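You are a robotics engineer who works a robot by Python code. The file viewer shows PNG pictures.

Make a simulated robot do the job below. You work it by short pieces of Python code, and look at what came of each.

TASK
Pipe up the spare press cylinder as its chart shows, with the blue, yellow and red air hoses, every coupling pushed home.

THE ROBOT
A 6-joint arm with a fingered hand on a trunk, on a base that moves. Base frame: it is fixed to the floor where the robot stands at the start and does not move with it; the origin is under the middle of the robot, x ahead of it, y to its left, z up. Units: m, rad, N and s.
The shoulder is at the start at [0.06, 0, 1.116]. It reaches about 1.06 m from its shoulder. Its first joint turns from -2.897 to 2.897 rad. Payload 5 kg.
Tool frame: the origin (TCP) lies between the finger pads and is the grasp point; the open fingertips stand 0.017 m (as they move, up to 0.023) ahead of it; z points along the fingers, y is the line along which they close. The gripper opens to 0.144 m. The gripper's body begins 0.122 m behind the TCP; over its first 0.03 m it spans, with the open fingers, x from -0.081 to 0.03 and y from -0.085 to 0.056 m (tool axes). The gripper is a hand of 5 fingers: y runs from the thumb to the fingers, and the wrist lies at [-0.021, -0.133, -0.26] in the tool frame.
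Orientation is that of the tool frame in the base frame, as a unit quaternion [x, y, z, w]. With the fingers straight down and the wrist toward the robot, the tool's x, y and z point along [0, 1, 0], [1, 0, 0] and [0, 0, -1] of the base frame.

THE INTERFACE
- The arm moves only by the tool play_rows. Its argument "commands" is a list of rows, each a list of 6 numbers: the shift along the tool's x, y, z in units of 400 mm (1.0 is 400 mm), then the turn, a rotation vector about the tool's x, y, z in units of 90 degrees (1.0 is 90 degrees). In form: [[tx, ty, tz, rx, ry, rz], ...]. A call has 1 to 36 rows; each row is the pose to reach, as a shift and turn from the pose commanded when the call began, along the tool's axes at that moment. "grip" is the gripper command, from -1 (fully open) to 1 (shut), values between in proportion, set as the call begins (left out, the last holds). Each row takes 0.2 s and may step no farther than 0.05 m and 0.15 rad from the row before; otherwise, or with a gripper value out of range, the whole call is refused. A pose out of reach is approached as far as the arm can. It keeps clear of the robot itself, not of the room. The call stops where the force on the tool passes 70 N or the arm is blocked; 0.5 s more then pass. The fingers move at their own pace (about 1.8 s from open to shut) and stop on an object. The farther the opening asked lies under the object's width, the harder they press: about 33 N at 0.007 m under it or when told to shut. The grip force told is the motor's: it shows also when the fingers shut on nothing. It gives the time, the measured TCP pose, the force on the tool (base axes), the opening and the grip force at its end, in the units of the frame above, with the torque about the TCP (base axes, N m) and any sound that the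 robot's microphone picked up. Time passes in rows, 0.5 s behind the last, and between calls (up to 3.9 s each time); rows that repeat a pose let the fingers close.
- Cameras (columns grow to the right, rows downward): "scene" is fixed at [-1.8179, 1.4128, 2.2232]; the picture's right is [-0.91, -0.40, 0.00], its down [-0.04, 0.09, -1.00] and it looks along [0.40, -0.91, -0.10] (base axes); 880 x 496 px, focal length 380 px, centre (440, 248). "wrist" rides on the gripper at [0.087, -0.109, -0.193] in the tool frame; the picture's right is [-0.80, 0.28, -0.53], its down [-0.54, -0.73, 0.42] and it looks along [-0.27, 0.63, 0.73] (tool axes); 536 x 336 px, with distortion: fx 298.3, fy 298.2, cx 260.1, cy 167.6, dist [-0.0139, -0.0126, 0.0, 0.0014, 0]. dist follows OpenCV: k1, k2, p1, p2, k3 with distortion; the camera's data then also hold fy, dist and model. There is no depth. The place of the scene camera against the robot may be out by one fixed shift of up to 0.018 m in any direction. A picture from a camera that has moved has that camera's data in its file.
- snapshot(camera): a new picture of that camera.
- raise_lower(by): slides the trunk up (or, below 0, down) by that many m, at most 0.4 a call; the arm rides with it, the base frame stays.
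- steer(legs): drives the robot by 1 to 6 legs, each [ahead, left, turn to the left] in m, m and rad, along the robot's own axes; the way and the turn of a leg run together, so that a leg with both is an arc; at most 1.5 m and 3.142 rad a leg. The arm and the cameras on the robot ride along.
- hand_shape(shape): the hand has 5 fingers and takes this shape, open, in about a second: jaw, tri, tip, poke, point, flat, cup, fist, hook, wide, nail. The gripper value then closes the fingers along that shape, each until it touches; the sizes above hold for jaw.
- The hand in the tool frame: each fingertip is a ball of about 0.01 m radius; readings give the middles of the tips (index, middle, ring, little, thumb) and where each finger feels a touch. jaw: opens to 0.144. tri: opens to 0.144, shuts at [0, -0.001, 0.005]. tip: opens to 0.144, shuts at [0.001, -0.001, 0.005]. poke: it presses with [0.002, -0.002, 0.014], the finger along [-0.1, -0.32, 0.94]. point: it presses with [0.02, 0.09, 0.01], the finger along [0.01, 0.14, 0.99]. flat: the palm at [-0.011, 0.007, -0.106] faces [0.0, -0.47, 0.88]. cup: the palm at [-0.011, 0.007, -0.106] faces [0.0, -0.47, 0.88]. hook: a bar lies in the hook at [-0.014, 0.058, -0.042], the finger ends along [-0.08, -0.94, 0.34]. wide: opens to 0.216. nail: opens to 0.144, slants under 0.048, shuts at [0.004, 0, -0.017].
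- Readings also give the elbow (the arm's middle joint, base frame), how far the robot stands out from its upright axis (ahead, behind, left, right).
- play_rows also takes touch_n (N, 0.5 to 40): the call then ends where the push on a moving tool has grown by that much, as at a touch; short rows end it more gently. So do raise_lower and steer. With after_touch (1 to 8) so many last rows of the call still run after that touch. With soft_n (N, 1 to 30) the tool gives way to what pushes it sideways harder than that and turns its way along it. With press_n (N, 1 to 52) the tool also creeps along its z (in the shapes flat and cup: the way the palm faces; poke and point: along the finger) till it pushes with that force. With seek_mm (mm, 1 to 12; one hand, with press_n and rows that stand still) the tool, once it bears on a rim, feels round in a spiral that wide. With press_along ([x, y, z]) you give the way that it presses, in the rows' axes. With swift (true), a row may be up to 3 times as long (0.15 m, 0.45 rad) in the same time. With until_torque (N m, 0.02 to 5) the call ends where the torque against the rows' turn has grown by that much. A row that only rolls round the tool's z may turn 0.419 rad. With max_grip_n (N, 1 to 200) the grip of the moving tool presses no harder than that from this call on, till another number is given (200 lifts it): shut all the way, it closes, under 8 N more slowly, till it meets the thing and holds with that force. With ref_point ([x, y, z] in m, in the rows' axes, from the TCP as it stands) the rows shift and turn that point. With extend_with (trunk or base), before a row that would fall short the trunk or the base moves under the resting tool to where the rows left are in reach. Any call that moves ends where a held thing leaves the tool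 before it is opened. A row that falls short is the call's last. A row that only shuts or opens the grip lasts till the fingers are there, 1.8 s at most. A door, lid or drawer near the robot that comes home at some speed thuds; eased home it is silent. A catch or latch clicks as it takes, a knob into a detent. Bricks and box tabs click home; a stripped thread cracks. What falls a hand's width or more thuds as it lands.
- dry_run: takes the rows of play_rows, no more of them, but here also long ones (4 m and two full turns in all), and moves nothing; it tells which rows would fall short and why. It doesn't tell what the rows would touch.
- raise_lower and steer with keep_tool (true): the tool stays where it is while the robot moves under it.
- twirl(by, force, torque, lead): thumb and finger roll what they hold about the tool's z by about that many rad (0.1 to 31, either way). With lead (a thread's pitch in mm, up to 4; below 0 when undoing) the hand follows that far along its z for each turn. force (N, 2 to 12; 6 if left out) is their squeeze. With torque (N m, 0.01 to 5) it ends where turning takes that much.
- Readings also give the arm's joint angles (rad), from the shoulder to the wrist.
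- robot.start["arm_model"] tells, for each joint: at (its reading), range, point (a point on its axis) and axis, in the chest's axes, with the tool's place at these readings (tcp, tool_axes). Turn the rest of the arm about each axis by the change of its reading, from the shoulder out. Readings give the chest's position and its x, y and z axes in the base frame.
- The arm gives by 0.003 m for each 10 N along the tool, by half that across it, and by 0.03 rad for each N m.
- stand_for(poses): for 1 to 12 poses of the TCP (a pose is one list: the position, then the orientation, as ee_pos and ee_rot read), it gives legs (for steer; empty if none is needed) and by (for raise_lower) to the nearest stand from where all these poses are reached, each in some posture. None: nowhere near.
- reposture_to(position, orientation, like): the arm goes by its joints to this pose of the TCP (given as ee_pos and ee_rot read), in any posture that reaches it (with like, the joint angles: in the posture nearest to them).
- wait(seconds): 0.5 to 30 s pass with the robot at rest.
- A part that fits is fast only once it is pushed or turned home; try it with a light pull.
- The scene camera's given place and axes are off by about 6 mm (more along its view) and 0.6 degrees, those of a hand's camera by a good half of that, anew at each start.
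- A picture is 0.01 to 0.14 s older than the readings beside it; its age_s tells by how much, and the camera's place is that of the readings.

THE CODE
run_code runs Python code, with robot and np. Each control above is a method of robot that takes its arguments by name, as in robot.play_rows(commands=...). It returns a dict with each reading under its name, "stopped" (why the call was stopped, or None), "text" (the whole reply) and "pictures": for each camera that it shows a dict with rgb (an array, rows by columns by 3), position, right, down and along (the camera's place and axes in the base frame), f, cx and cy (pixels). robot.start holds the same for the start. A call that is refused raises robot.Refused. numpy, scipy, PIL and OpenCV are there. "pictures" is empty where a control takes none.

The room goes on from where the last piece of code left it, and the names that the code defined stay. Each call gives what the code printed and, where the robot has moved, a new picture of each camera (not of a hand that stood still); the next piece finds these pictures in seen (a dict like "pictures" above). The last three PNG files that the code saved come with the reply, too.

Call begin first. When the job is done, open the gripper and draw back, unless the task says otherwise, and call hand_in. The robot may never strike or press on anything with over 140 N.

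Request:
begin()

```text
The code runs in /workdir/runs/start0.
time: 0.0
ee_pos: [0.3723, -0.3896, 1.1742]
ee_rot: [0.707, 0.707, 0.001, 0.0]
wrist_force: [-0.4, 0.4, -0.2]
ft_torque: [0.0, 0.02, 0.0]
finger_gap: 0.1436
finger_force: 0.0
shape: jaw
fingertips: [[0.0094, 0.0804, 0.005], [-0.0156, 0.0815, 0.0059], [-0.0394, 0.0831, -0.0003], [-0.0613, 0.0797, -0.0259], [0.0002, -0.0829, 0.003]]
joint angles: [1.161, -0.007, 0.0, 1.758, 0.241, 1.398, -1.745]
elbow: [0.077, -0.0353, 1.4718]
trunk travel left (down, up): [-0.525, 0.065]
robot x, y, heading: [0.003, 0.0001, 0.003]
stands out: [0.48, 0.319, 0.319, 0.479]
chest position: [-0.0001, -0.0011, 1.1147]
chest axes: [[1.0, 0.0, -0.0002], [0.0, 1.0, 0.0006], [0.0002, -0.0006, 1.0]]
at 0 s; pictures: scene, wrist
```

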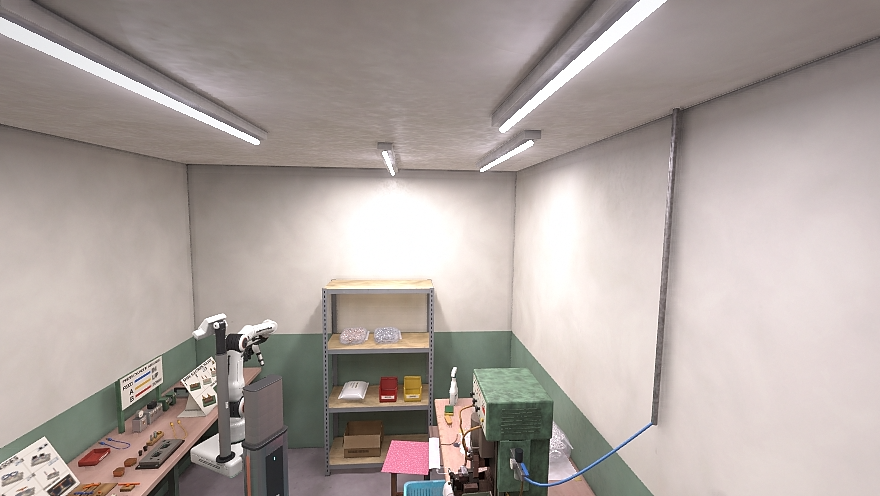

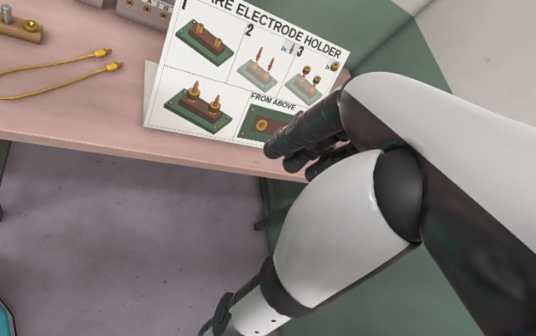

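```python
import numpy as np, cv2
from PIL import Image
print(robot.start.keys())
for k,v in robot.start.items():
    if k not in ('pictures','text'): print(k, v)
for c,p in robot.start['pictures'].items():
    print(c, {k:v for k,v in p.items() if k!='rgb'})
im=robot.start['pictures']['scene']['rgb']
Image.fromarray(im[300:496,0:320]).resize((1280,784),Image.LANCZOS).save('s.png')
print([m for m in dir(robot) if not m.startswith('_')])
```

```text
dict_keys(['stopped', 'text', 'time', 'ee_pos', 'ee_rot', 'wrist_force', 'ft_torque', 'finger_gap', 'finger_force', 'shape', 'fingertips', 'joint angles', 'elbow', 'trunk travel left (down, up)', 'robot x, y, heading', 'stands out', 'chest position', 'chest axes', 'pictures', 'arm_model'])
stopped None
time 0.0
ee_pos [0.3723, -0.3896, 1.1742]
ee_rot [0.707, 0.707, 0.001, 0.0]
wrist_force [-0.4, 0.4, -0.2]
ft_torque [0.0, 0.02, 0.0]
finger_gap 0.1436
finger_force 0.0
shape jaw
fingertips [[0.0094, 0.0804, 0.005], [-0.0156, 0.0815, 0.0059], [-0.0394, 0.0831, -0.0003], [-0.0613, 0.0797, -0.0259], [0.0002, -0.0829, 0.003]]
joint angles [1.161, -0.007, 0.0, 1.758, 0.241, 1.398, -1.745]
elbow [0.077, -0.0353, 1.4718]
trunk travel left (down, up) [-0.525, 0.065]
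robot x, y, heading [0.003, 0.0001, 0.003]
stands out [0.48, 0.319, 0.319, 0.479]
chest position [-0.0001, -0.0011, 1.1147]
chest axes [[1.0, 0.0, -0.0002], [0.0, 1.0, 0.0006], [0.0002, -0.0006, 1.0]]
arm_model {'at': [1.16099, -0.00628, 0.0, 1.75755, 0.2412, 1.39783, -1.74515], 'range': [[-2.86234, 2.86234], [-1.46608, 2.05949], [0.0, 0.0], [0.03491, 2.56563], [-2.86234, 2.86234], [-2.86234, 2.86234], [-3.00197, 3.00197]], 'point': [[0.0598, 0.0005, -0.1714], [0.0598, 0.0006, 0.0003], [0.0595, 0.0013, 0.1064], [0.0744, -0.033, 0.3542], [0.1287, -0.1579, 0.3693], [0.2381, -0.4097, 0.3194], [0.2802, -0.4097, 0.2635]], 'axis': [[0.0002, -0.0006, -1.0], [0.9172, 0.3984, -0.0001], [0.0, 0.0, 0.0], [0.9172, 0.3984, -0.0001], [0.392, -0.9024, -0.1789], [0.9821, -0.1503, 0.114], [0.6019, -0.0005, -0.7986]], 'slides': [False, False, False, False, False, False, False], 'tcp': [0.3714, -0.3886, 0.0592], 'tool_axes': [[0.0001, 1.0, -0.0006], [1.0, -0.0001, 0.0001], [0.0001, -0.0006, -1.0]]}
scene {'position': array([-1.8179,  1.4128,  2.2232]), 'right': array([-0.9149, -0.4036,  0.    ]), 'down': array([-0.0384,  0.0871, -0.9955]), 'along': array([ 0.4017, -0.9108, -0.0952]), 'f': 380.2, 'cx': 440.0, 'cy': 248.0, 'age_s': 0.048}
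wrist {'position': array([ 0.2631, -0.3036,  1.3662]), 'right': array([ 0.2843, -0.7968,  0.5331]), 'down': array([-0.7254, -0.5424, -0.4238]), 'along': array([ 0.6268, -0.2662, -0.7322]), 'f': 298.3, 'cx': 260.1, 'cy': 167.6, 'fy': 298.2, 'dist': array([-0.0139, -0.0126,  0.    ,  0.0014,  0.    ]), 'model': 'radial', 'age_s': 0.051}
['Refused', 'start']
at 0 s; pictures: s.png
```

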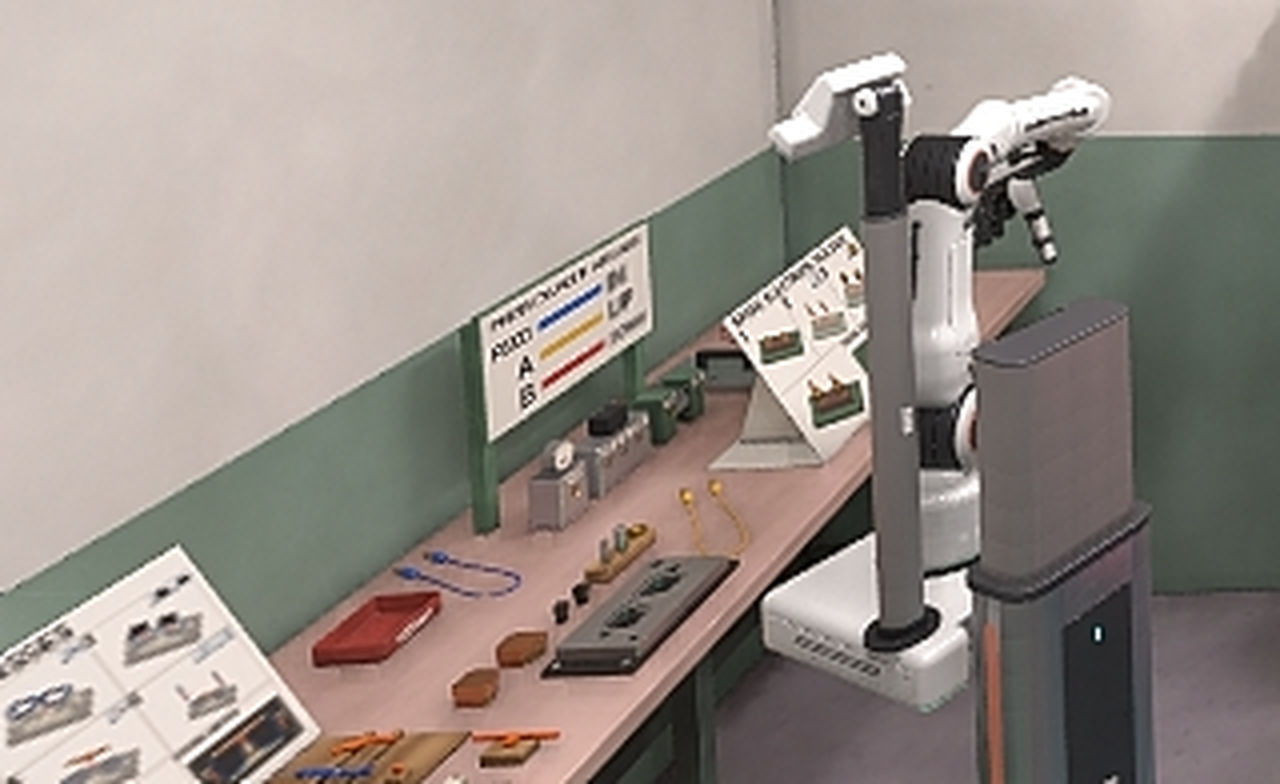

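```python
from scipy.spatial.transform import Rotation as Rot, Slerp
import pickle, os
np.set_printoptions(precision=4, suppress=True)
S={'last':robot.start}
PICS={}
def upd(r):
    if r.get('ee_pos') is not None: S['last']=r
    return r
def cur():
    r=S['last']; return np.array(r['ee_pos'],float), Rot.from_quat(r['ee_rot'])
def brief(r):
    print('t',r.get('time'),'stop',r.get('stopped'),'pos',r.get('ee_pos'),'rot',r.get('ee_rot'),'F',r.get('wrist_force'),'T',r.get('ft_torque'),'gap',r.get('finger_gap'),'gf',r.get('finger_force'),'q',r.get('joint angles'))
    known={'stopped','text','time','ee_pos','ee_rot','wrist_force','ft_torque','finger_gap','finger_force','shape','fingertips','joint angles','elbow','trunk travel left (down, up)','robot x, y, heading','stands out','chest position','chest axes','pictures','arm_model'}
    for k in r:
        if k not in known: print('   ',k,':',r[k])
def rows_to(p,R,step=0.04,astep=0.12,p0=None,R0=None):
    if p0 is None: p0,R0=cur()
    d=R0.inv().apply(np.array(p)-p0); rv=(R0.inv()*R).as_rotvec()
    n=max(1,int(np.ceil(max(np.linalg.norm(d)/step,np.linalg.norm(rv)/astep))))
    return [list(np.r_[d*(i/n)/0.4, rv*(i/n)/(np.pi/2)]) for i in range(1,n+1)]
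def dry(p,R):
    r=robot.dry_run(commands=rows_to(p,R,0.1,0.3)); print(r['text']); return r
Rdown=Rot.from_matrix(np.array([[0,1,0],[1,0,0],[0,0,-1]]).T)
def undist(pic,uv):
    uv=np.array(uv,float).reshape(-1,1,2)
    K=np.array([[pic['f'],0,pic['cx']],[0,pic.get('fy',pic['f']),pic['cy']],[0,0,1]])
    return cv2.undistortPoints(uv,K,np.array(pic.get('dist',np.zeros(5)),float)).reshape(-1,2)
def ray(pic,uv):
    n=undist(pic,uv)[0]
    d=n[0]*pic['right']+n[1]*pic['down']+pic['along']; return np.array(pic['position']),d/np.linalg.norm(d)
def onz(pic,uv,z):
    o,d=ray(pic,uv); return o+d*(z-o[2])/d[2]
def proj(pic,P):
    P=np.array(P,float).reshape(-1,3)-pic['position']
    Q=np.c_[P@pic['right'],P@pic['down'],P@pic['along']]
    K=np.array([[pic['f'],0,pic['cx']],[0,pic.get('fy',pic['f']),pic['cy']],[0,0,1]])
    return cv2.projectPoints(Q,np.zeros(3),np.zeros(3),K,np.array(pic.get('dist',np.zeros(5)),float))[0].reshape(-1,2)
def tri(obs):
    A=np.zeros((3,3));b=np.zeros(3)
    for pic,uv in obs:
        o,d=ray(pic,uv);M=np.eye(3)-np.outer(d,d);A+=M;b+=M@o
    P=np.linalg.solve(A,b)
    return P,[ (proj(pic,P)[0]-np.array(uv)).round(1) for pic,uv in obs]
def snap(name,cam='wrist',save=True,sc=2):
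    r=robot.snapshot(camera=cam); p=r['pictures'][cam]; p=dict(p); p['ee']=cur(); PICS[name]=p
    if save: Image.fromarray(p['rgb']).resize((p['rgb'].shape[1]*sc,p['rgb'].shape[0]*sc),Image.LANCZOS).save(name+'.png')
    return p
def crop(name,x0,y0,x1,y1,sc=5,out=None,grid=10,marks=None):
    p=PICS[name] if isinstance(name,str) else name
    im=cv2.resize(p['rgb'][y0:y1,x0:x1],None,fx=sc,fy=sc,interpolation=cv2.INTER_CUBIC).copy()
    if grid:
        for x in range((x0//grid+1)*grid,x1,grid):
            X=int((x-x0+0.5)*sc); cv2.line(im,(X,0),(X,8),(0,255,255),1)
            if x%(2*grid)==0: cv2.putText(im,str(x),(X-12,20),cv2.FONT_HERSHEY_SIMPLEX,0.4,(0,255,255),1)
        for y in range((y0//grid+1)*grid,y1,grid):
            Y=int((y-y0+0.5)*sc); cv2.line(im,(0,Y),(8,Y),(0,255,255),1)
            if y%(2*grid)==0: cv2.putText(im,str(y),(10,Y+4),cv2.FONT_HERSHEY_SIMPLEX,0.4,(0,255,255),1)
    if marks is not None:
        for m in marks:
            cv2.drawMarker(im,(int((m[0]-x0+0.5)*sc),int((m[1]-y0+0.5)*sc)),(0,255,0),cv2.MARKER_CROSS,9,1)
    Image.fromarray(im).save(out or (name+'_c.png'))
PICS['w0']=robot.start['pictures']['wrist']; PICS['s0']=robot.start['pictures']['scene']
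print(tri([(PICS['w0'],(108,51)),(PICS['s0'],(686/4,300+496/4))]))
print(tri([(PICS['w0'],(118,65)),(PICS['s0'],(716/4,300+487/4))]))
print(tri([(PICS['w0'],(352,52)),(PICS['s0'],(848/4,300+226/4))]))
dry([0.45,0.0,1.2],Rdown)
```

```text
(array([ 0.7726, -0.0646,  0.8176]), [array([ 0.4, -3.2]), array([0.9, 0.7])])
(array([ 0.7535, -0.101 ,  0.8189]), [array([ 0.3, -3.1]), array([0.9, 0.6])])
(array([ 1.0121, -0.5291,  1.072 ]), [array([ 2.3, -2.6]), array([0.3, 1. ])])
would fall short: row 3, 4 (row 3: the arm would meet the robot's body; short by 0.087 m and 0.0 rad; another posture of the arm reaches the last pose; with extend_with the robot looks for a place from which the rows are in reach)
fingertips at the last pose, as now bent (base frame): [[0.53, 0.009, 1.195], [0.531, -0.016, 1.194], [0.532, -0.039, 1.2], [0.529, -0.061, 1.226], [0.366, 0.0, 1.197]]
at 0 s; pictures: scene, wrist
```

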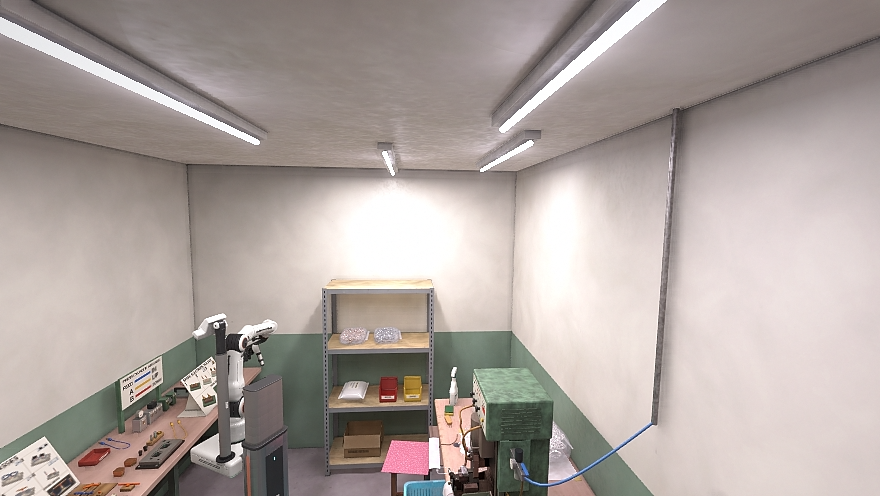

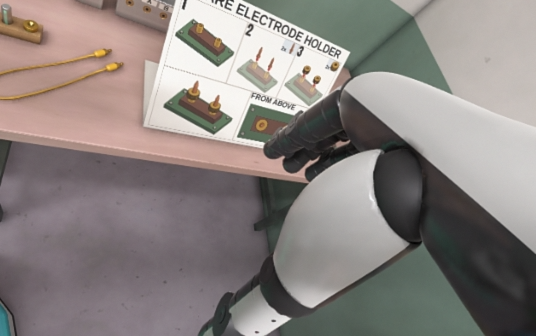

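```python
w=PICS['w0']; s=PICS['s0']
for uv in [(0,139),(300,182),(145,126),(245,142),(20,30),(150,15)]: print(uv,onz(w,uv,0.81))
for uv in [(485,530),(560,525),(600,490),(660,435),(410,575),(435,555),(520,580),(370,630),(640,620),(725,465),(830,460)]: print(uv,onz(s,(uv[0]/4,300+uv[1]/4),0.81))
dry([0.62,-0.2,1.2],Rdown)
dry([0.62,0.0,1.2],Rdown)
dry([0.65,0.1,1.2],Rdown)
```

```text
(0, 139) [ 0.4749 -0.066   0.81  ]
(300, 182) [ 0.7772 -0.6292  0.81  ]
(145, 126) [ 0.6541 -0.2286  0.81  ]
(245, 142) [ 0.7823 -0.4415  0.81  ]
(20, 30) [0.6835 0.0679 0.81  ]
(150, 15) [ 0.9623 -0.0608  0.81  ]
(485, 530) [0.9927 0.1172 0.81  ]
(560, 525) [0.8981 0.0602 0.81  ]
(600, 490) [ 0.9515 -0.0282  0.81  ]
(660, 435) [ 1.0496 -0.181   0.81  ]
(410, 575) [0.9587 0.2323 0.81  ]
(435, 555) [0.9853 0.1878 0.81  ]
(520, 580) [0.7905 0.1717 0.81  ]
(370, 630) [0.8532 0.3285 0.81  ]
(640, 620) [0.521  0.1572 0.81  ]
(725, 465) [ 0.8394 -0.1635  0.81  ]
(830, 460) [ 0.6884 -0.2479  0.81  ]
every row is in reach
fingertips at the last pose, as now bent (base frame): [[0.7, -0.191, 1.195], [0.701, -0.216, 1.194], [0.702, -0.239, 1.2], [0.699, -0.261, 1.226], [0.536, -0.2, 1.197]]
every row is in reach
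fingertips at the last pose, as now bent (base frame): [[0.7, 0.009, 1.194], [0.701, -0.016, 1.193], [0.702, -0.039, 1.199], [0.699, -0.061, 1.225], [0.536, 0.0, 1.197]]
every row is in reach
fingertips at the last pose, as now bent (base frame): [[0.73, 0.109, 1.194], [0.731, 0.084, 1.193], [0.732, 0.061, 1.199], [0.729, 0.039, 1.225], [0.566, 0.1, 1.196]]
at 0 s; pictures: scene, wrist
```

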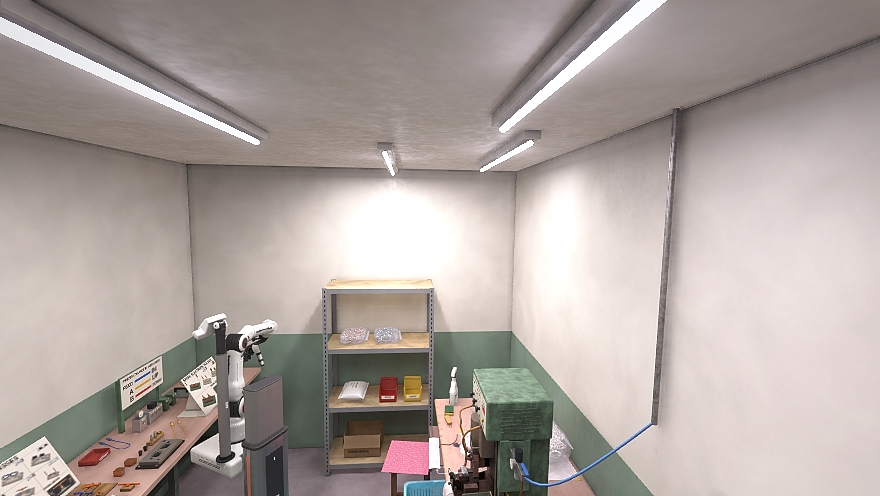

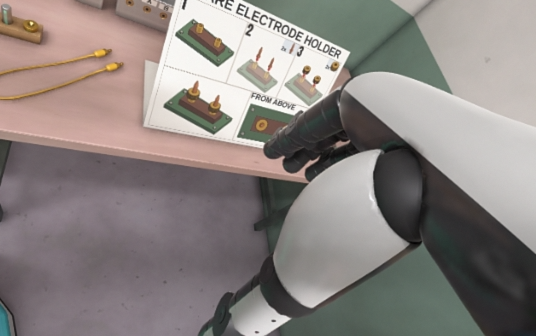

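```python
def go(p,R=None,step=0.04,astep=0.12,quiet=False,**kw):
    p0,R0=cur()
    if R is None: R=R0
    rows=rows_to(p,R,step,astep)
    while len(rows)>36:
        f=34/len(rows)
        pm=p0+(np.array(p)-p0)*f; Rm=R0*Rot.from_rotvec((R0.inv()*R).as_rotvec()*f)
        r=upd(robot.play_rows(commands=rows_to(pm,Rm,step,astep),**kw))
        if r['stopped']: brief(r); return r
        p0,R0=cur(); rows=rows_to(p,R,step,astep)
    r=upd(robot.play_rows(commands=rows,**kw))
    if not quiet or r['stopped']: brief(r)
    return r
r=go([0.62,0.0,1.2],Rdown)
print(r['text'])
snap('w1')
```

```text
t 3.6 stop None pos [0.6187, 0.0, 1.1992] rot [0.707, 0.707, 0.001, 0.0] F [0.0, -0.5, -0.2] T [-0.05, -0.05, 0.0] gap 0.144 gf 0.1 q [0.051, -0.075, 0.0, 1.77, -0.204, 0.935, -0.318]
    joints allow a turn about the tool's z of : [2.094, -1.92]
time: 3.6
ee_pos: [0.6187, 0.0, 1.1992]
ee_rot: [0.707, 0.707, 0.001, 0.0]
wrist_force: [0.0, -0.5, -0.2]
ft_torque: [-0.05, -0.05, 0.0]
finger_gap: 0.144
finger_force: 0.1
shape: jaw
fingertips: [[0.0094, 0.0804, 0.005], [-0.0156, 0.0815, 0.0059], [-0.0394, 0.0831, -0.0003], [-0.0613, 0.0797, -0.0259], [0.0002, -0.0829, 0.003]]
joint angles: [0.051, -0.075, 0.0, 1.77, -0.204, 0.935, -0.318]
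elbow: [0.0721, -0.0002, 1.4737]
joints allow a turn about the tool's z of: [2.094, -1.92]
trunk travel left (down, up): [-0.525, 0.065]
robot x, y, heading: [0.003, 0.0001, 0.003]
stands out: [0.726, 0.319, 0.319, 0.319]
chest position: [0.0007, 0.0003, 1.116]
chest axes: [[1.0, 0.0001, -0.0007], [-0.0001, 1.0, -0.0004], [0.0007, 0.0004, 1.0]]
at 4 s; pictures: scene, wrist, w1.png
```

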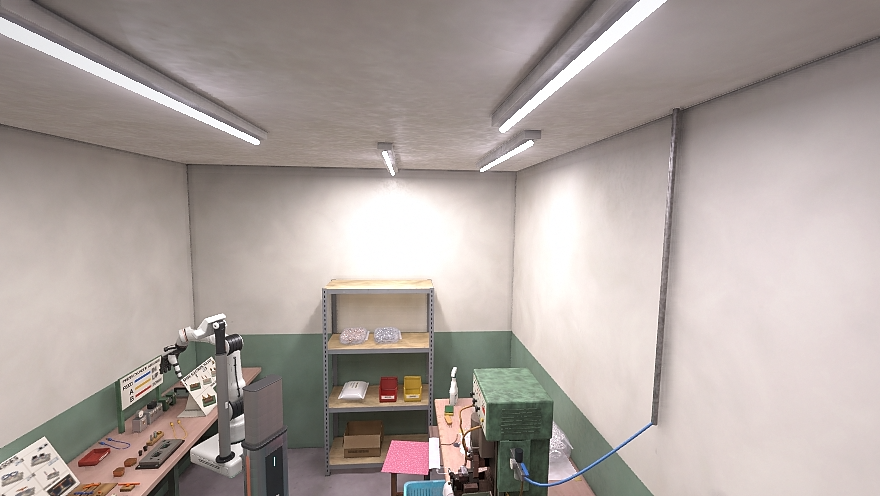

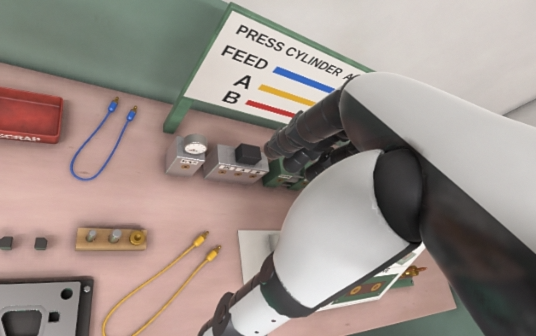

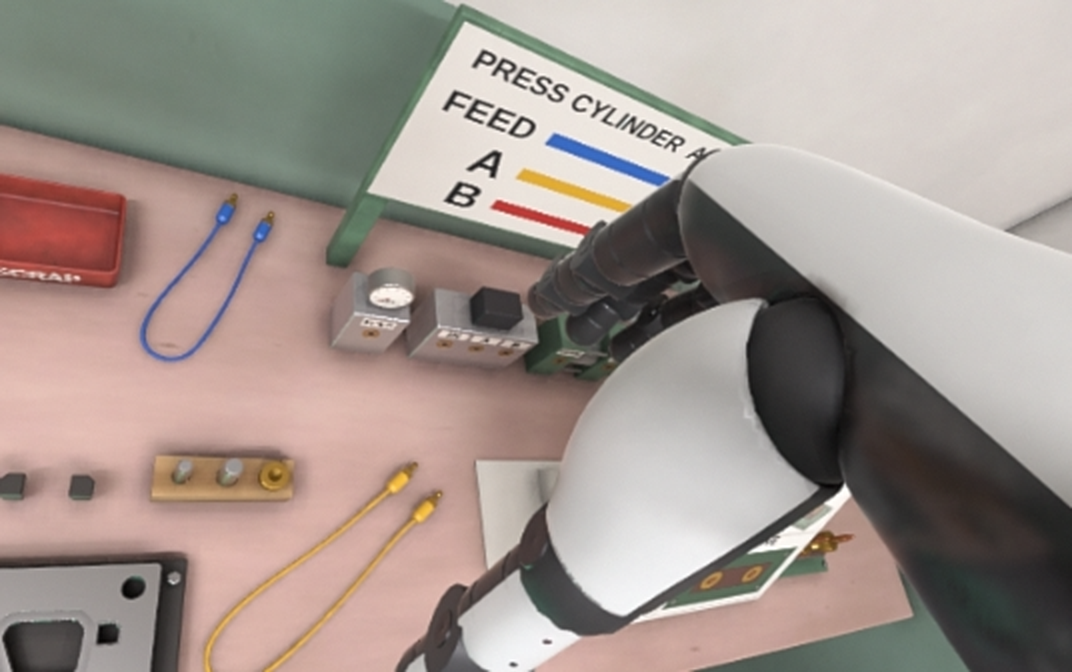

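```python
def Rz(a): return Rot.from_euler('z',a,degrees=True)
r=go([0.72,-0.18,1.25],Rz(-20)*Rdown)
snap('w2')
```

```text
t 6.0 stop None pos [0.7203, -0.1795, 1.252] rot [0.819, 0.574, -0.002, -0.001] F [0.9, 0.7, 0.7] T [0.03, 0.03, 0.01] gap 0.144 gf 0.1 q [0.283, 0.305, 0.0, 1.187, -0.37, 1.183, -0.251]
    joints allow a turn about the tool's z of : [1.222, -1.047]
at 6 s; pictures: scene, wrist, w2.png
```

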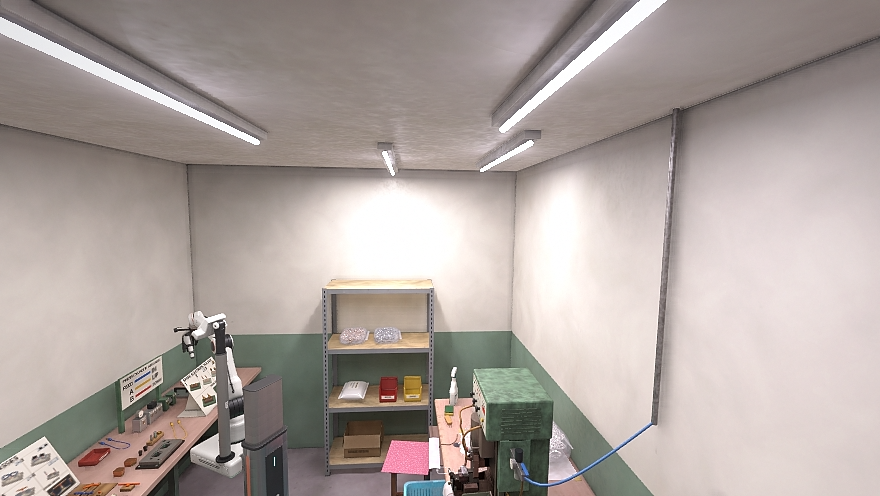

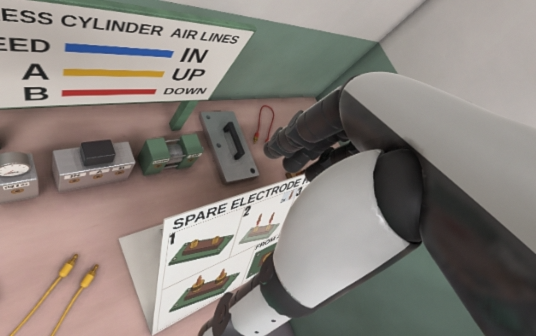

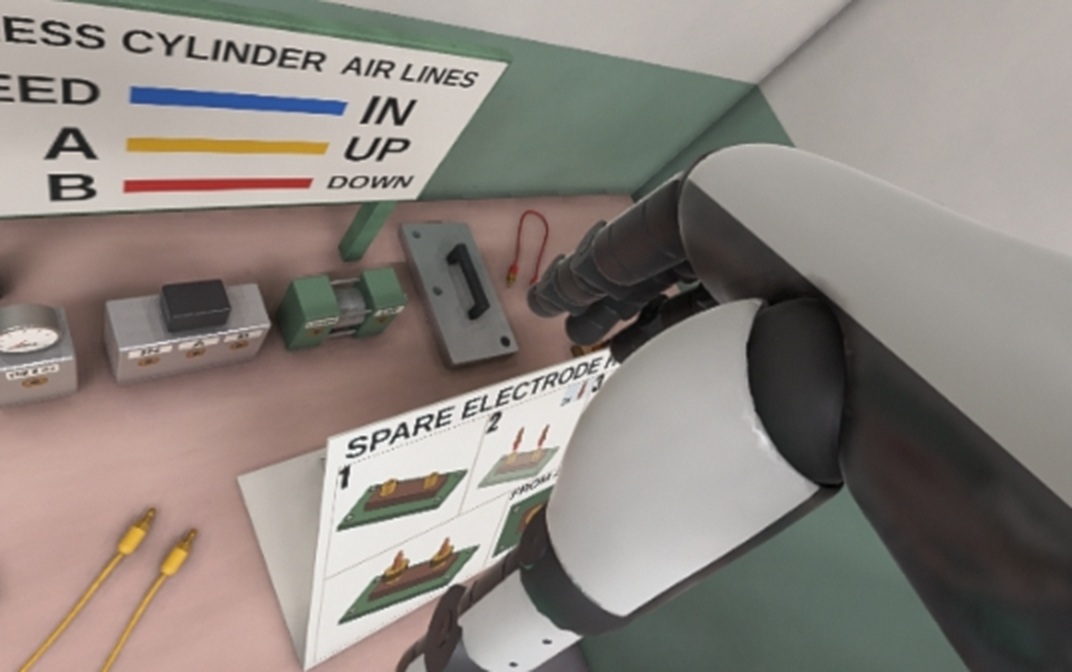

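```python
w1=PICS['w1'];w2=PICS['w2']
def h(x,y): return ((x-0.5)/2,(y-0.5)/2)
for n,a,b in [('feed',(371,332),(35,381)),('IN',(445,342),(148,361)),('A',(476,347),(197,352)),('B',(508,351),(241,345)),('ytip1',(414,465),(153,511)),('ytip2',(438,494),(192,532)),('stand',(476,461),(238,478))]:
    print(n,tri([(w1,h(*a)),(w2,h(*b))]))
print('chart tl',tri([(PICS['s0'],(722/4,300+320/4)),(w2,h(328,438))]))
print('chart tr',tri([(PICS['s0'],(648/4,300+222/4)),(w2,h(505,62))]))
print('chart tl',tri([(PICS['s0'],(480/4,300+318/4)),(w1,h(466,20))]))
for n,uv in [('red1',(511,280)),('red2',(533,283)),('redloop',(533,211)),('plate',(447,366)),('plate',(517,352)),('plate',(400,226)),('cyl',(290,350)),('cyl',(395,322)),('post',(350,260)),('chartbl',(305,668)),('corner',(633,195)),('back',(420,200))]:
    print(n,onz(w2,h(*uv),0.81))
crop('w2',0,100,320,220,4)
```

```text
feed (array([0.8603, 0.0467, 0.8472]), [array([-0. , -0.1]), array([0., 0.])])
IN (array([ 0.8983, -0.0287,  0.8519]), [array([-0.,  0.]), array([-0., -0.])])
A (array([ 0.9208, -0.0656,  0.8462]), [array([-0., -0.]), array([-0., -0.])])
B (array([ 0.9354, -0.1015,  0.8548]), [array([0. , 0.1]), array([-0.1, -0.1])])
ytip1 (array([ 0.7772, -0.069 ,  0.7989]), [array([-0.1, -0.3]), array([0.2, 0.2])])
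ytip2 (array([ 0.762 , -0.1059,  0.8003]), [array([-0.2, -0.6]), array([0.4, 0.6])])
stand (array([ 0.8186, -0.134 ,  0.7998]), [array([-0.1, -0.2]), array([0.1, 0.1])])
chart tl (array([ 0.7748, -0.141 ,  1.094 ]), [array([ 0.8, -0.1]), array([-2.7, -2.2])])
chart tr (array([ 1.0628, -0.2013,  1.1939]), [array([1.2, 0.4]), array([-1.6, -5.3])])
chart tl (array([0.9189, 0.129 , 1.1729]), [array([1.3, 1.5]), array([ 2.8, -9. ])])
red1 [ 1.1687 -0.4436  0.81  ]
red2 [ 1.1779 -0.4835  0.81  ]
redloop [ 1.3248 -0.4852  0.81  ]
plate [ 0.9975 -0.3481  0.81  ]
plate [ 1.0485 -0.4547  0.81  ]
plate [ 1.1922 -0.2623  0.81  ]
cyl [ 0.9654 -0.155   0.81  ]
cyl [ 1.0395 -0.272   0.81  ]
post [ 1.1098 -0.203   0.81  ]
chartbl [ 0.6529 -0.2256  0.81  ]
corner [ 1.4799 -0.7249  0.81  ]
back [ 1.2522 -0.2869  0.81  ]
at 6 s; pictures: w2_c.png
```

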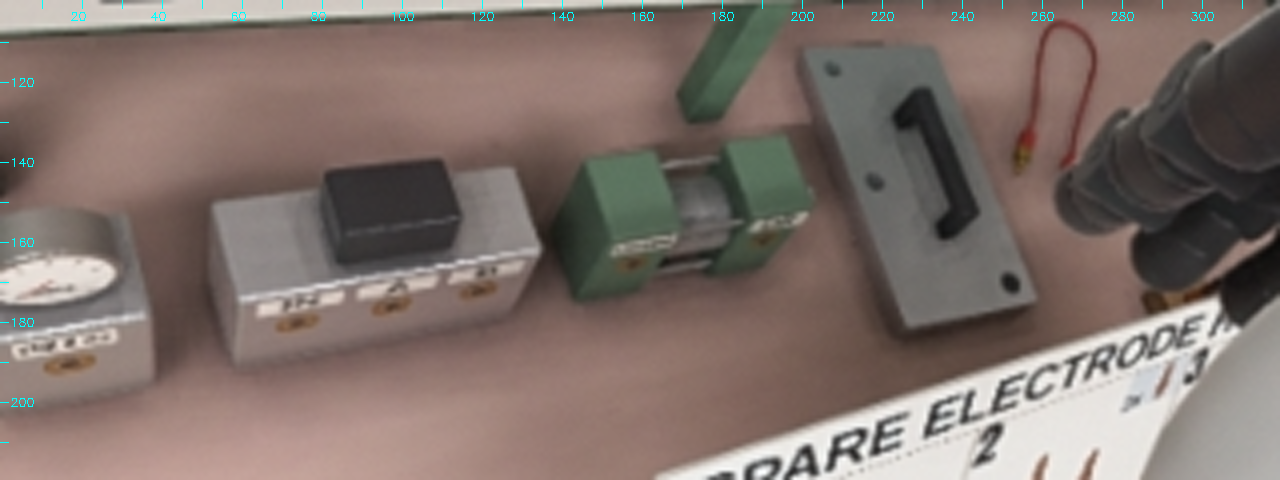

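```python
TH=26.9
RB=Rz(TH)
def B2W(p): return RB.apply(np.array(p,float))
def W2B(p): return RB.inv().apply(np.array(p,float))
def curB():
    p,R=cur(); return W2B(p), RB.inv()*R
def goB(p,R=None,**kw): return go(B2W(p),None if R is None else RB*R,**kw)
def dryB(p,R): return dry(B2W(p),RB*R)
def triB(obs):
    P,e=tri([(PICS[n] if isinstance(n,str) else n,uv) for n,uv in obs]); return W2B(P),e
def onzB(n,uv,z): return W2B(onz(PICS[n],uv,z))
def projB(n,P): return proj(PICS[n] if isinstance(n,str) else n,B2W(P))
print(curB()[0])
r=go([0.62,0.0,1.2],Rdown,quiet=True)
snap('w1b',save=False)
print(curB()[0])
dryB([0.58,-0.30,1.0],Rz(-40)*Rdown)
```

```text
[ 0.5611 -0.486   1.252 ]
[ 0.5556 -0.2799  1.1979]
every row is in reach
fingertips at the last pose, as now bent (base frame): [[0.732, -0.016, 0.995], [0.727, -0.041, 0.994], [0.723, -0.063, 1.0], [0.715, -0.084, 1.027], [0.57, 0.012, 0.997]]
at 8 s; pictures: scene, wrist
```

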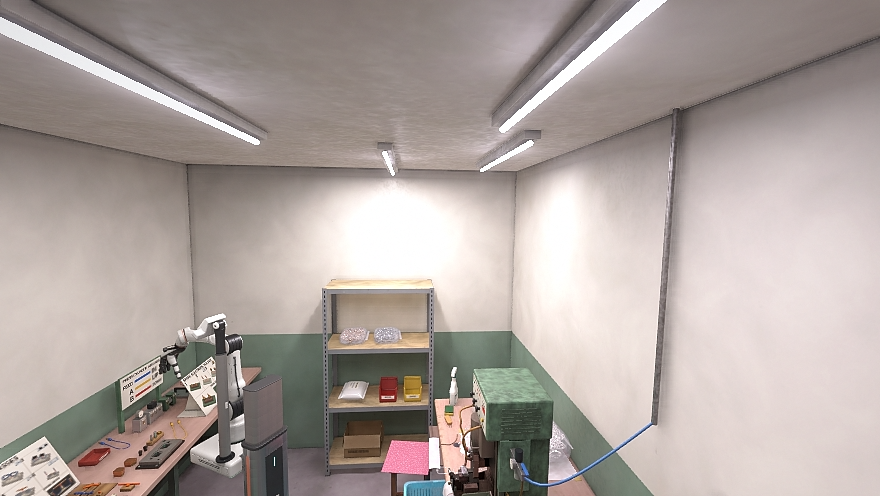

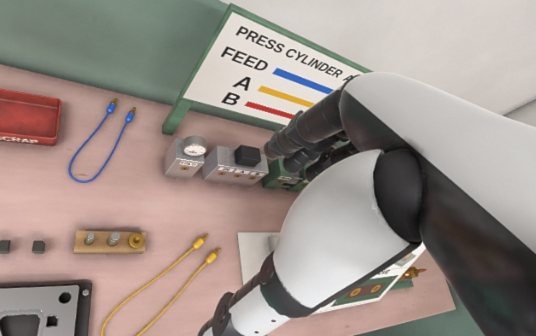

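```python
r=upd(robot.hand_shape(shape='tip')); print(r['text'])
r=goB([0.58,-0.30,1.0],Rz(-40)*Rdown,grip=0.6)
print(r['fingertips'])
snap('w3')
```

```text
time: 9.0
ee_pos: [0.622, 0.0014, 1.1983]
ee_rot: [0.708, 0.706, 0.0, 0.003]
wrist_force: [-0.4, -0.5, -0.4]
ft_torque: [0.02, 0.03, -0.03]
finger_gap: 0.1361
finger_force: 0.1
shape: tip
fingertips: [[-0.0004, 0.0805, 0.0045], [-0.0133, -0.0052, -0.0645], [-0.0355, -0.0111, -0.0711], [-0.0533, -0.0121, -0.0798], [0.0002, -0.0829, 0.003]]
joint angles: [0.044, -0.068, 0.0, 1.768, -0.215, 0.923, -0.298]
elbow: [0.0773, -0.0003, 1.4729]
trunk travel left (down, up): [-0.525, 0.065]
robot x, y, heading: [0.003, 0.0001, 0.003]
stands out: [0.715, 0.319, 0.319, 0.319]
chest position: [0.0007, 0.0003, 1.116]
chest axes: [[1.0, 0.0, -0.0007], [0.0, 1.0, -0.0004], [0.0007, 0.0004, 1.0]]
t 10.8 stop None pos [0.65, -0.004, 0.9998] rot [0.782, 0.623, -0.001, -0.003] F [0.9, 0.1, -0.1] T [0.01, -0.02, -0.02] gap 0.04 gf 0.6 q [-0.007, 0.157, 0.0, 2.011, -0.492, 0.428, 0.44]
    joints allow a turn about the tool's z of : [3.665, 0.0]
[[0.0014, 0.0264, 0.0065], [-0.0126, -0.0047, -0.0666], [-0.0343, -0.0101, -0.0776], [-0.0504, -0.012, -0.0879], [0.0006, -0.0363, 0.0038]]
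at 11 s; pictures: scene, wrist, w3.png
```

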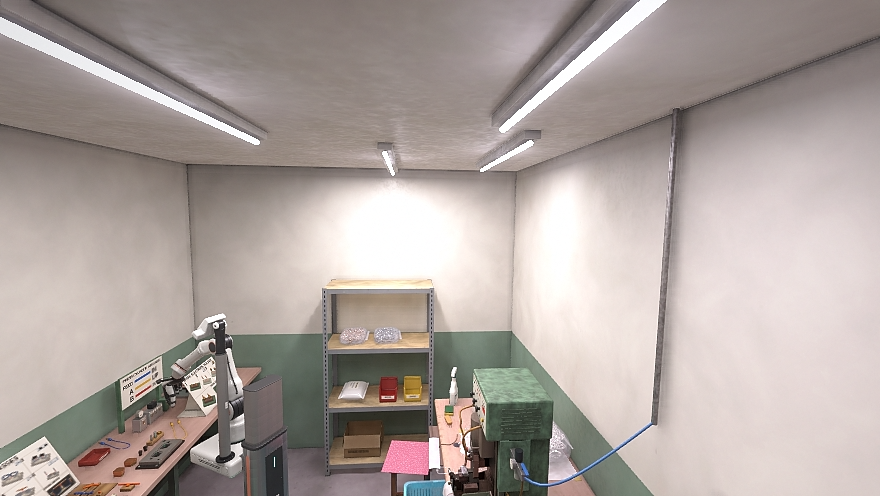

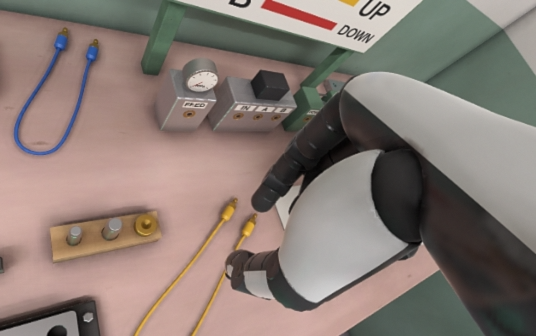

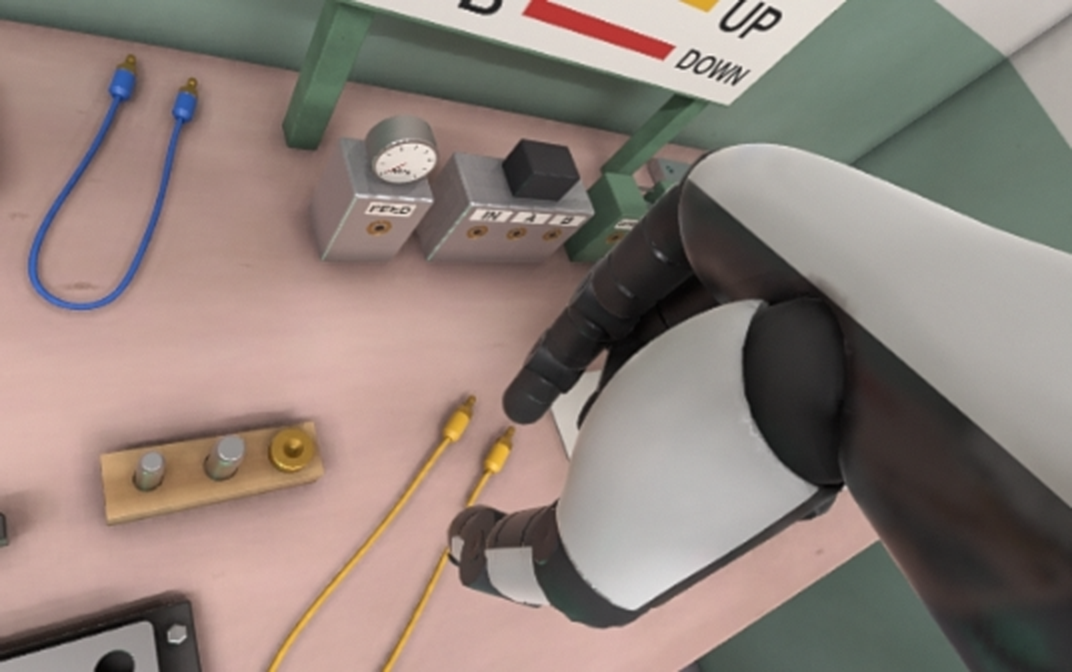

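```python
AM=robot.start['arm_model']
AT=np.array(AM['at']);PT=np.array(AM['point']);AX=np.array(AM['axis']);RNG=np.array(AM['range'])
TCP0=np.array(AM['tcp']);TA0=np.array(AM['tool_axes']).T
def rotm(a,t):
    a=a/np.linalg.norm(a);K=np.array([[0,-a[2],a[1]],[a[2],0,-a[0]],[-a[1],a[0],0]])
    return np.eye(3)+np.sin(t)*K+(1-np.cos(t))*K@K
JI=[0,1,3,4,5,6]
def fk(q):
    R=np.eye(3);t=np.zeros(3);pts=[];axs=[]
    for i in JI:
        pts.append(R@PT[i]+t);axs.append(R@AX[i])
        Ri=rotm(AX[i],q[i]-AT[i]);ti=PT[i]-Ri@PT[i]
        t=R@ti+t;R=R@Ri
    return R@TCP0+t,R@TA0,np.array(pts),np.array(axs)
def chest():
    r=S['last'];return np.array(r['chest position']),np.array(r['chest axes']).T
def ik(p,R,q0,ch=None,it=60):
    c,C=ch or chest()
    pt=C.T@(np.array(p)-c);Rt=C.T@R.as_matrix();q=np.array(q0,float)
    for k in range(it):
        P,Rm,pts,axs=fk(q)
        e=np.r_[pt-P,Rot.from_matrix(Rt@Rm.T).as_rotvec()*0.3]
        if np.linalg.norm(e)<1e-5:break
        J=np.array([np.r_[np.cross(a,P-x),a*0.3] for a,x in zip(axs,pts)]).T
        dq=J.T@np.linalg.solve(J@J.T+1e-4*np.eye(6),e)
        m=np.abs(dq).max()
        if m>0.4:dq*=0.4/m
        q[JI]+=dq;q=np.clip(q,RNG[:,0],RNG[:,1])
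    return q,np.linalg.norm(e)
r=S['last'];P,Rm,pts,axs=fk(r['joint angles']);c,C=chest();print(C@P+c,r['ee_pos'],Rot.from_matrix(C@Rm).as_quat(),r['ee_rot']);print(pts@C.T+c,r['elbow'])
for n,a,b,c_ in [('feed',(371,332),(35,381),(379,227)),('IN',(445,342),(148,361),(477,232)),('A',(476,347),(197,352),(516,233)),('B',(508,351),(241,345),(552,235)),('ytip1',(414,465),(153,511),(472,398)),('ytip2',(438,494),(192,532),(511,428))]:
    print(n,triB([('w1',h(*a)),('w2',h(*b)),('w3',h(*c_))]))
print('chart br',triB([('w2',h(416,199)),('w3',h(727,104))]))
print('postL',triB([('w1',h(346,267)),('w3',h(316,149))]))
print('btip1',triB([('w1',h(235,195)),('w3',h(131,57))]))
print('btip2',triB([('w1',h(271,213)),('w3',h(192,80))]))
print('DOWN',triB([('w2',(158,165)),('w3',h(614,240))]))
```

```text
[ 0.6495 -0.0041  0.9999] [0.65, -0.004, 0.9998] [ 0.7819  0.6234 -0.0011 -0.0024] [0.782, 0.623, -0.001, -0.003]
[[ 0.0606  0.0007  0.9445]
 [ 0.0608  0.0009  1.1162]
 [ 0.1549  0.0019  1.4594]
 [ 0.2855  0.0028  1.4179]
 [ 0.5161  0.0043  1.2608]
 [ 0.5569 -0.005   1.2047]] [0.1529, 0.002, 1.4594]
feed (array([ 0.7884, -0.3473,  0.8482]), [array([ 0. , -0.3]), array([-0.2, -0.1]), array([0.3, 0.6])])
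IN (array([ 0.7889, -0.4323,  0.8505]), [array([-0.2,  0. ]), array([ 0. , -0.1]), array([0.2, 0.1])])
A (array([ 0.7911, -0.4744,  0.8481]), [array([ 0.1, -0.2]), array([-0.2, -0.1]), array([0.1, 0.5])])
B (array([ 0.7911, -0.5156,  0.8494]), [array([-0.6,  0. ]), array([ 0. , -0.4]), array([0.7, 0.3])])
ytip1 (array([ 0.6614, -0.4121,  0.8043]), [array([ 0.5, -0.8]), array([-0.2,  0.1]), array([-0.2,  1. ])])
ytip2 (array([ 0.6313, -0.4376,  0.8072]), [array([ 0.5, -1.3]), array([-0.1,  0.4]), array([-0.3,  1.3])])
chart br (array([ 0.8883, -0.7062,  0.9584]), [array([-0.5, -0.7]), array([0.3, 0.9])])
postL (array([ 0.8888, -0.3301,  0.8096]), [array([-0.3, -0.3]), array([0.5, 0.3])])
btip1 (array([ 0.9439, -0.2034,  0.8187]), [array([-0.4, -0.1]), array([0.7, 0.1])])
btip2 (array([ 0.9324, -0.242 ,  0.818 ]), [array([-0.3, -0.1]), array([0.5, 0.2])])
DOWN (array([ 0.7928, -0.5959,  0.8478]), [array([0.2, 0.4]), array([-0.2, -0.4])])
at 11 s; pictures: none, as the robot has not moved
```

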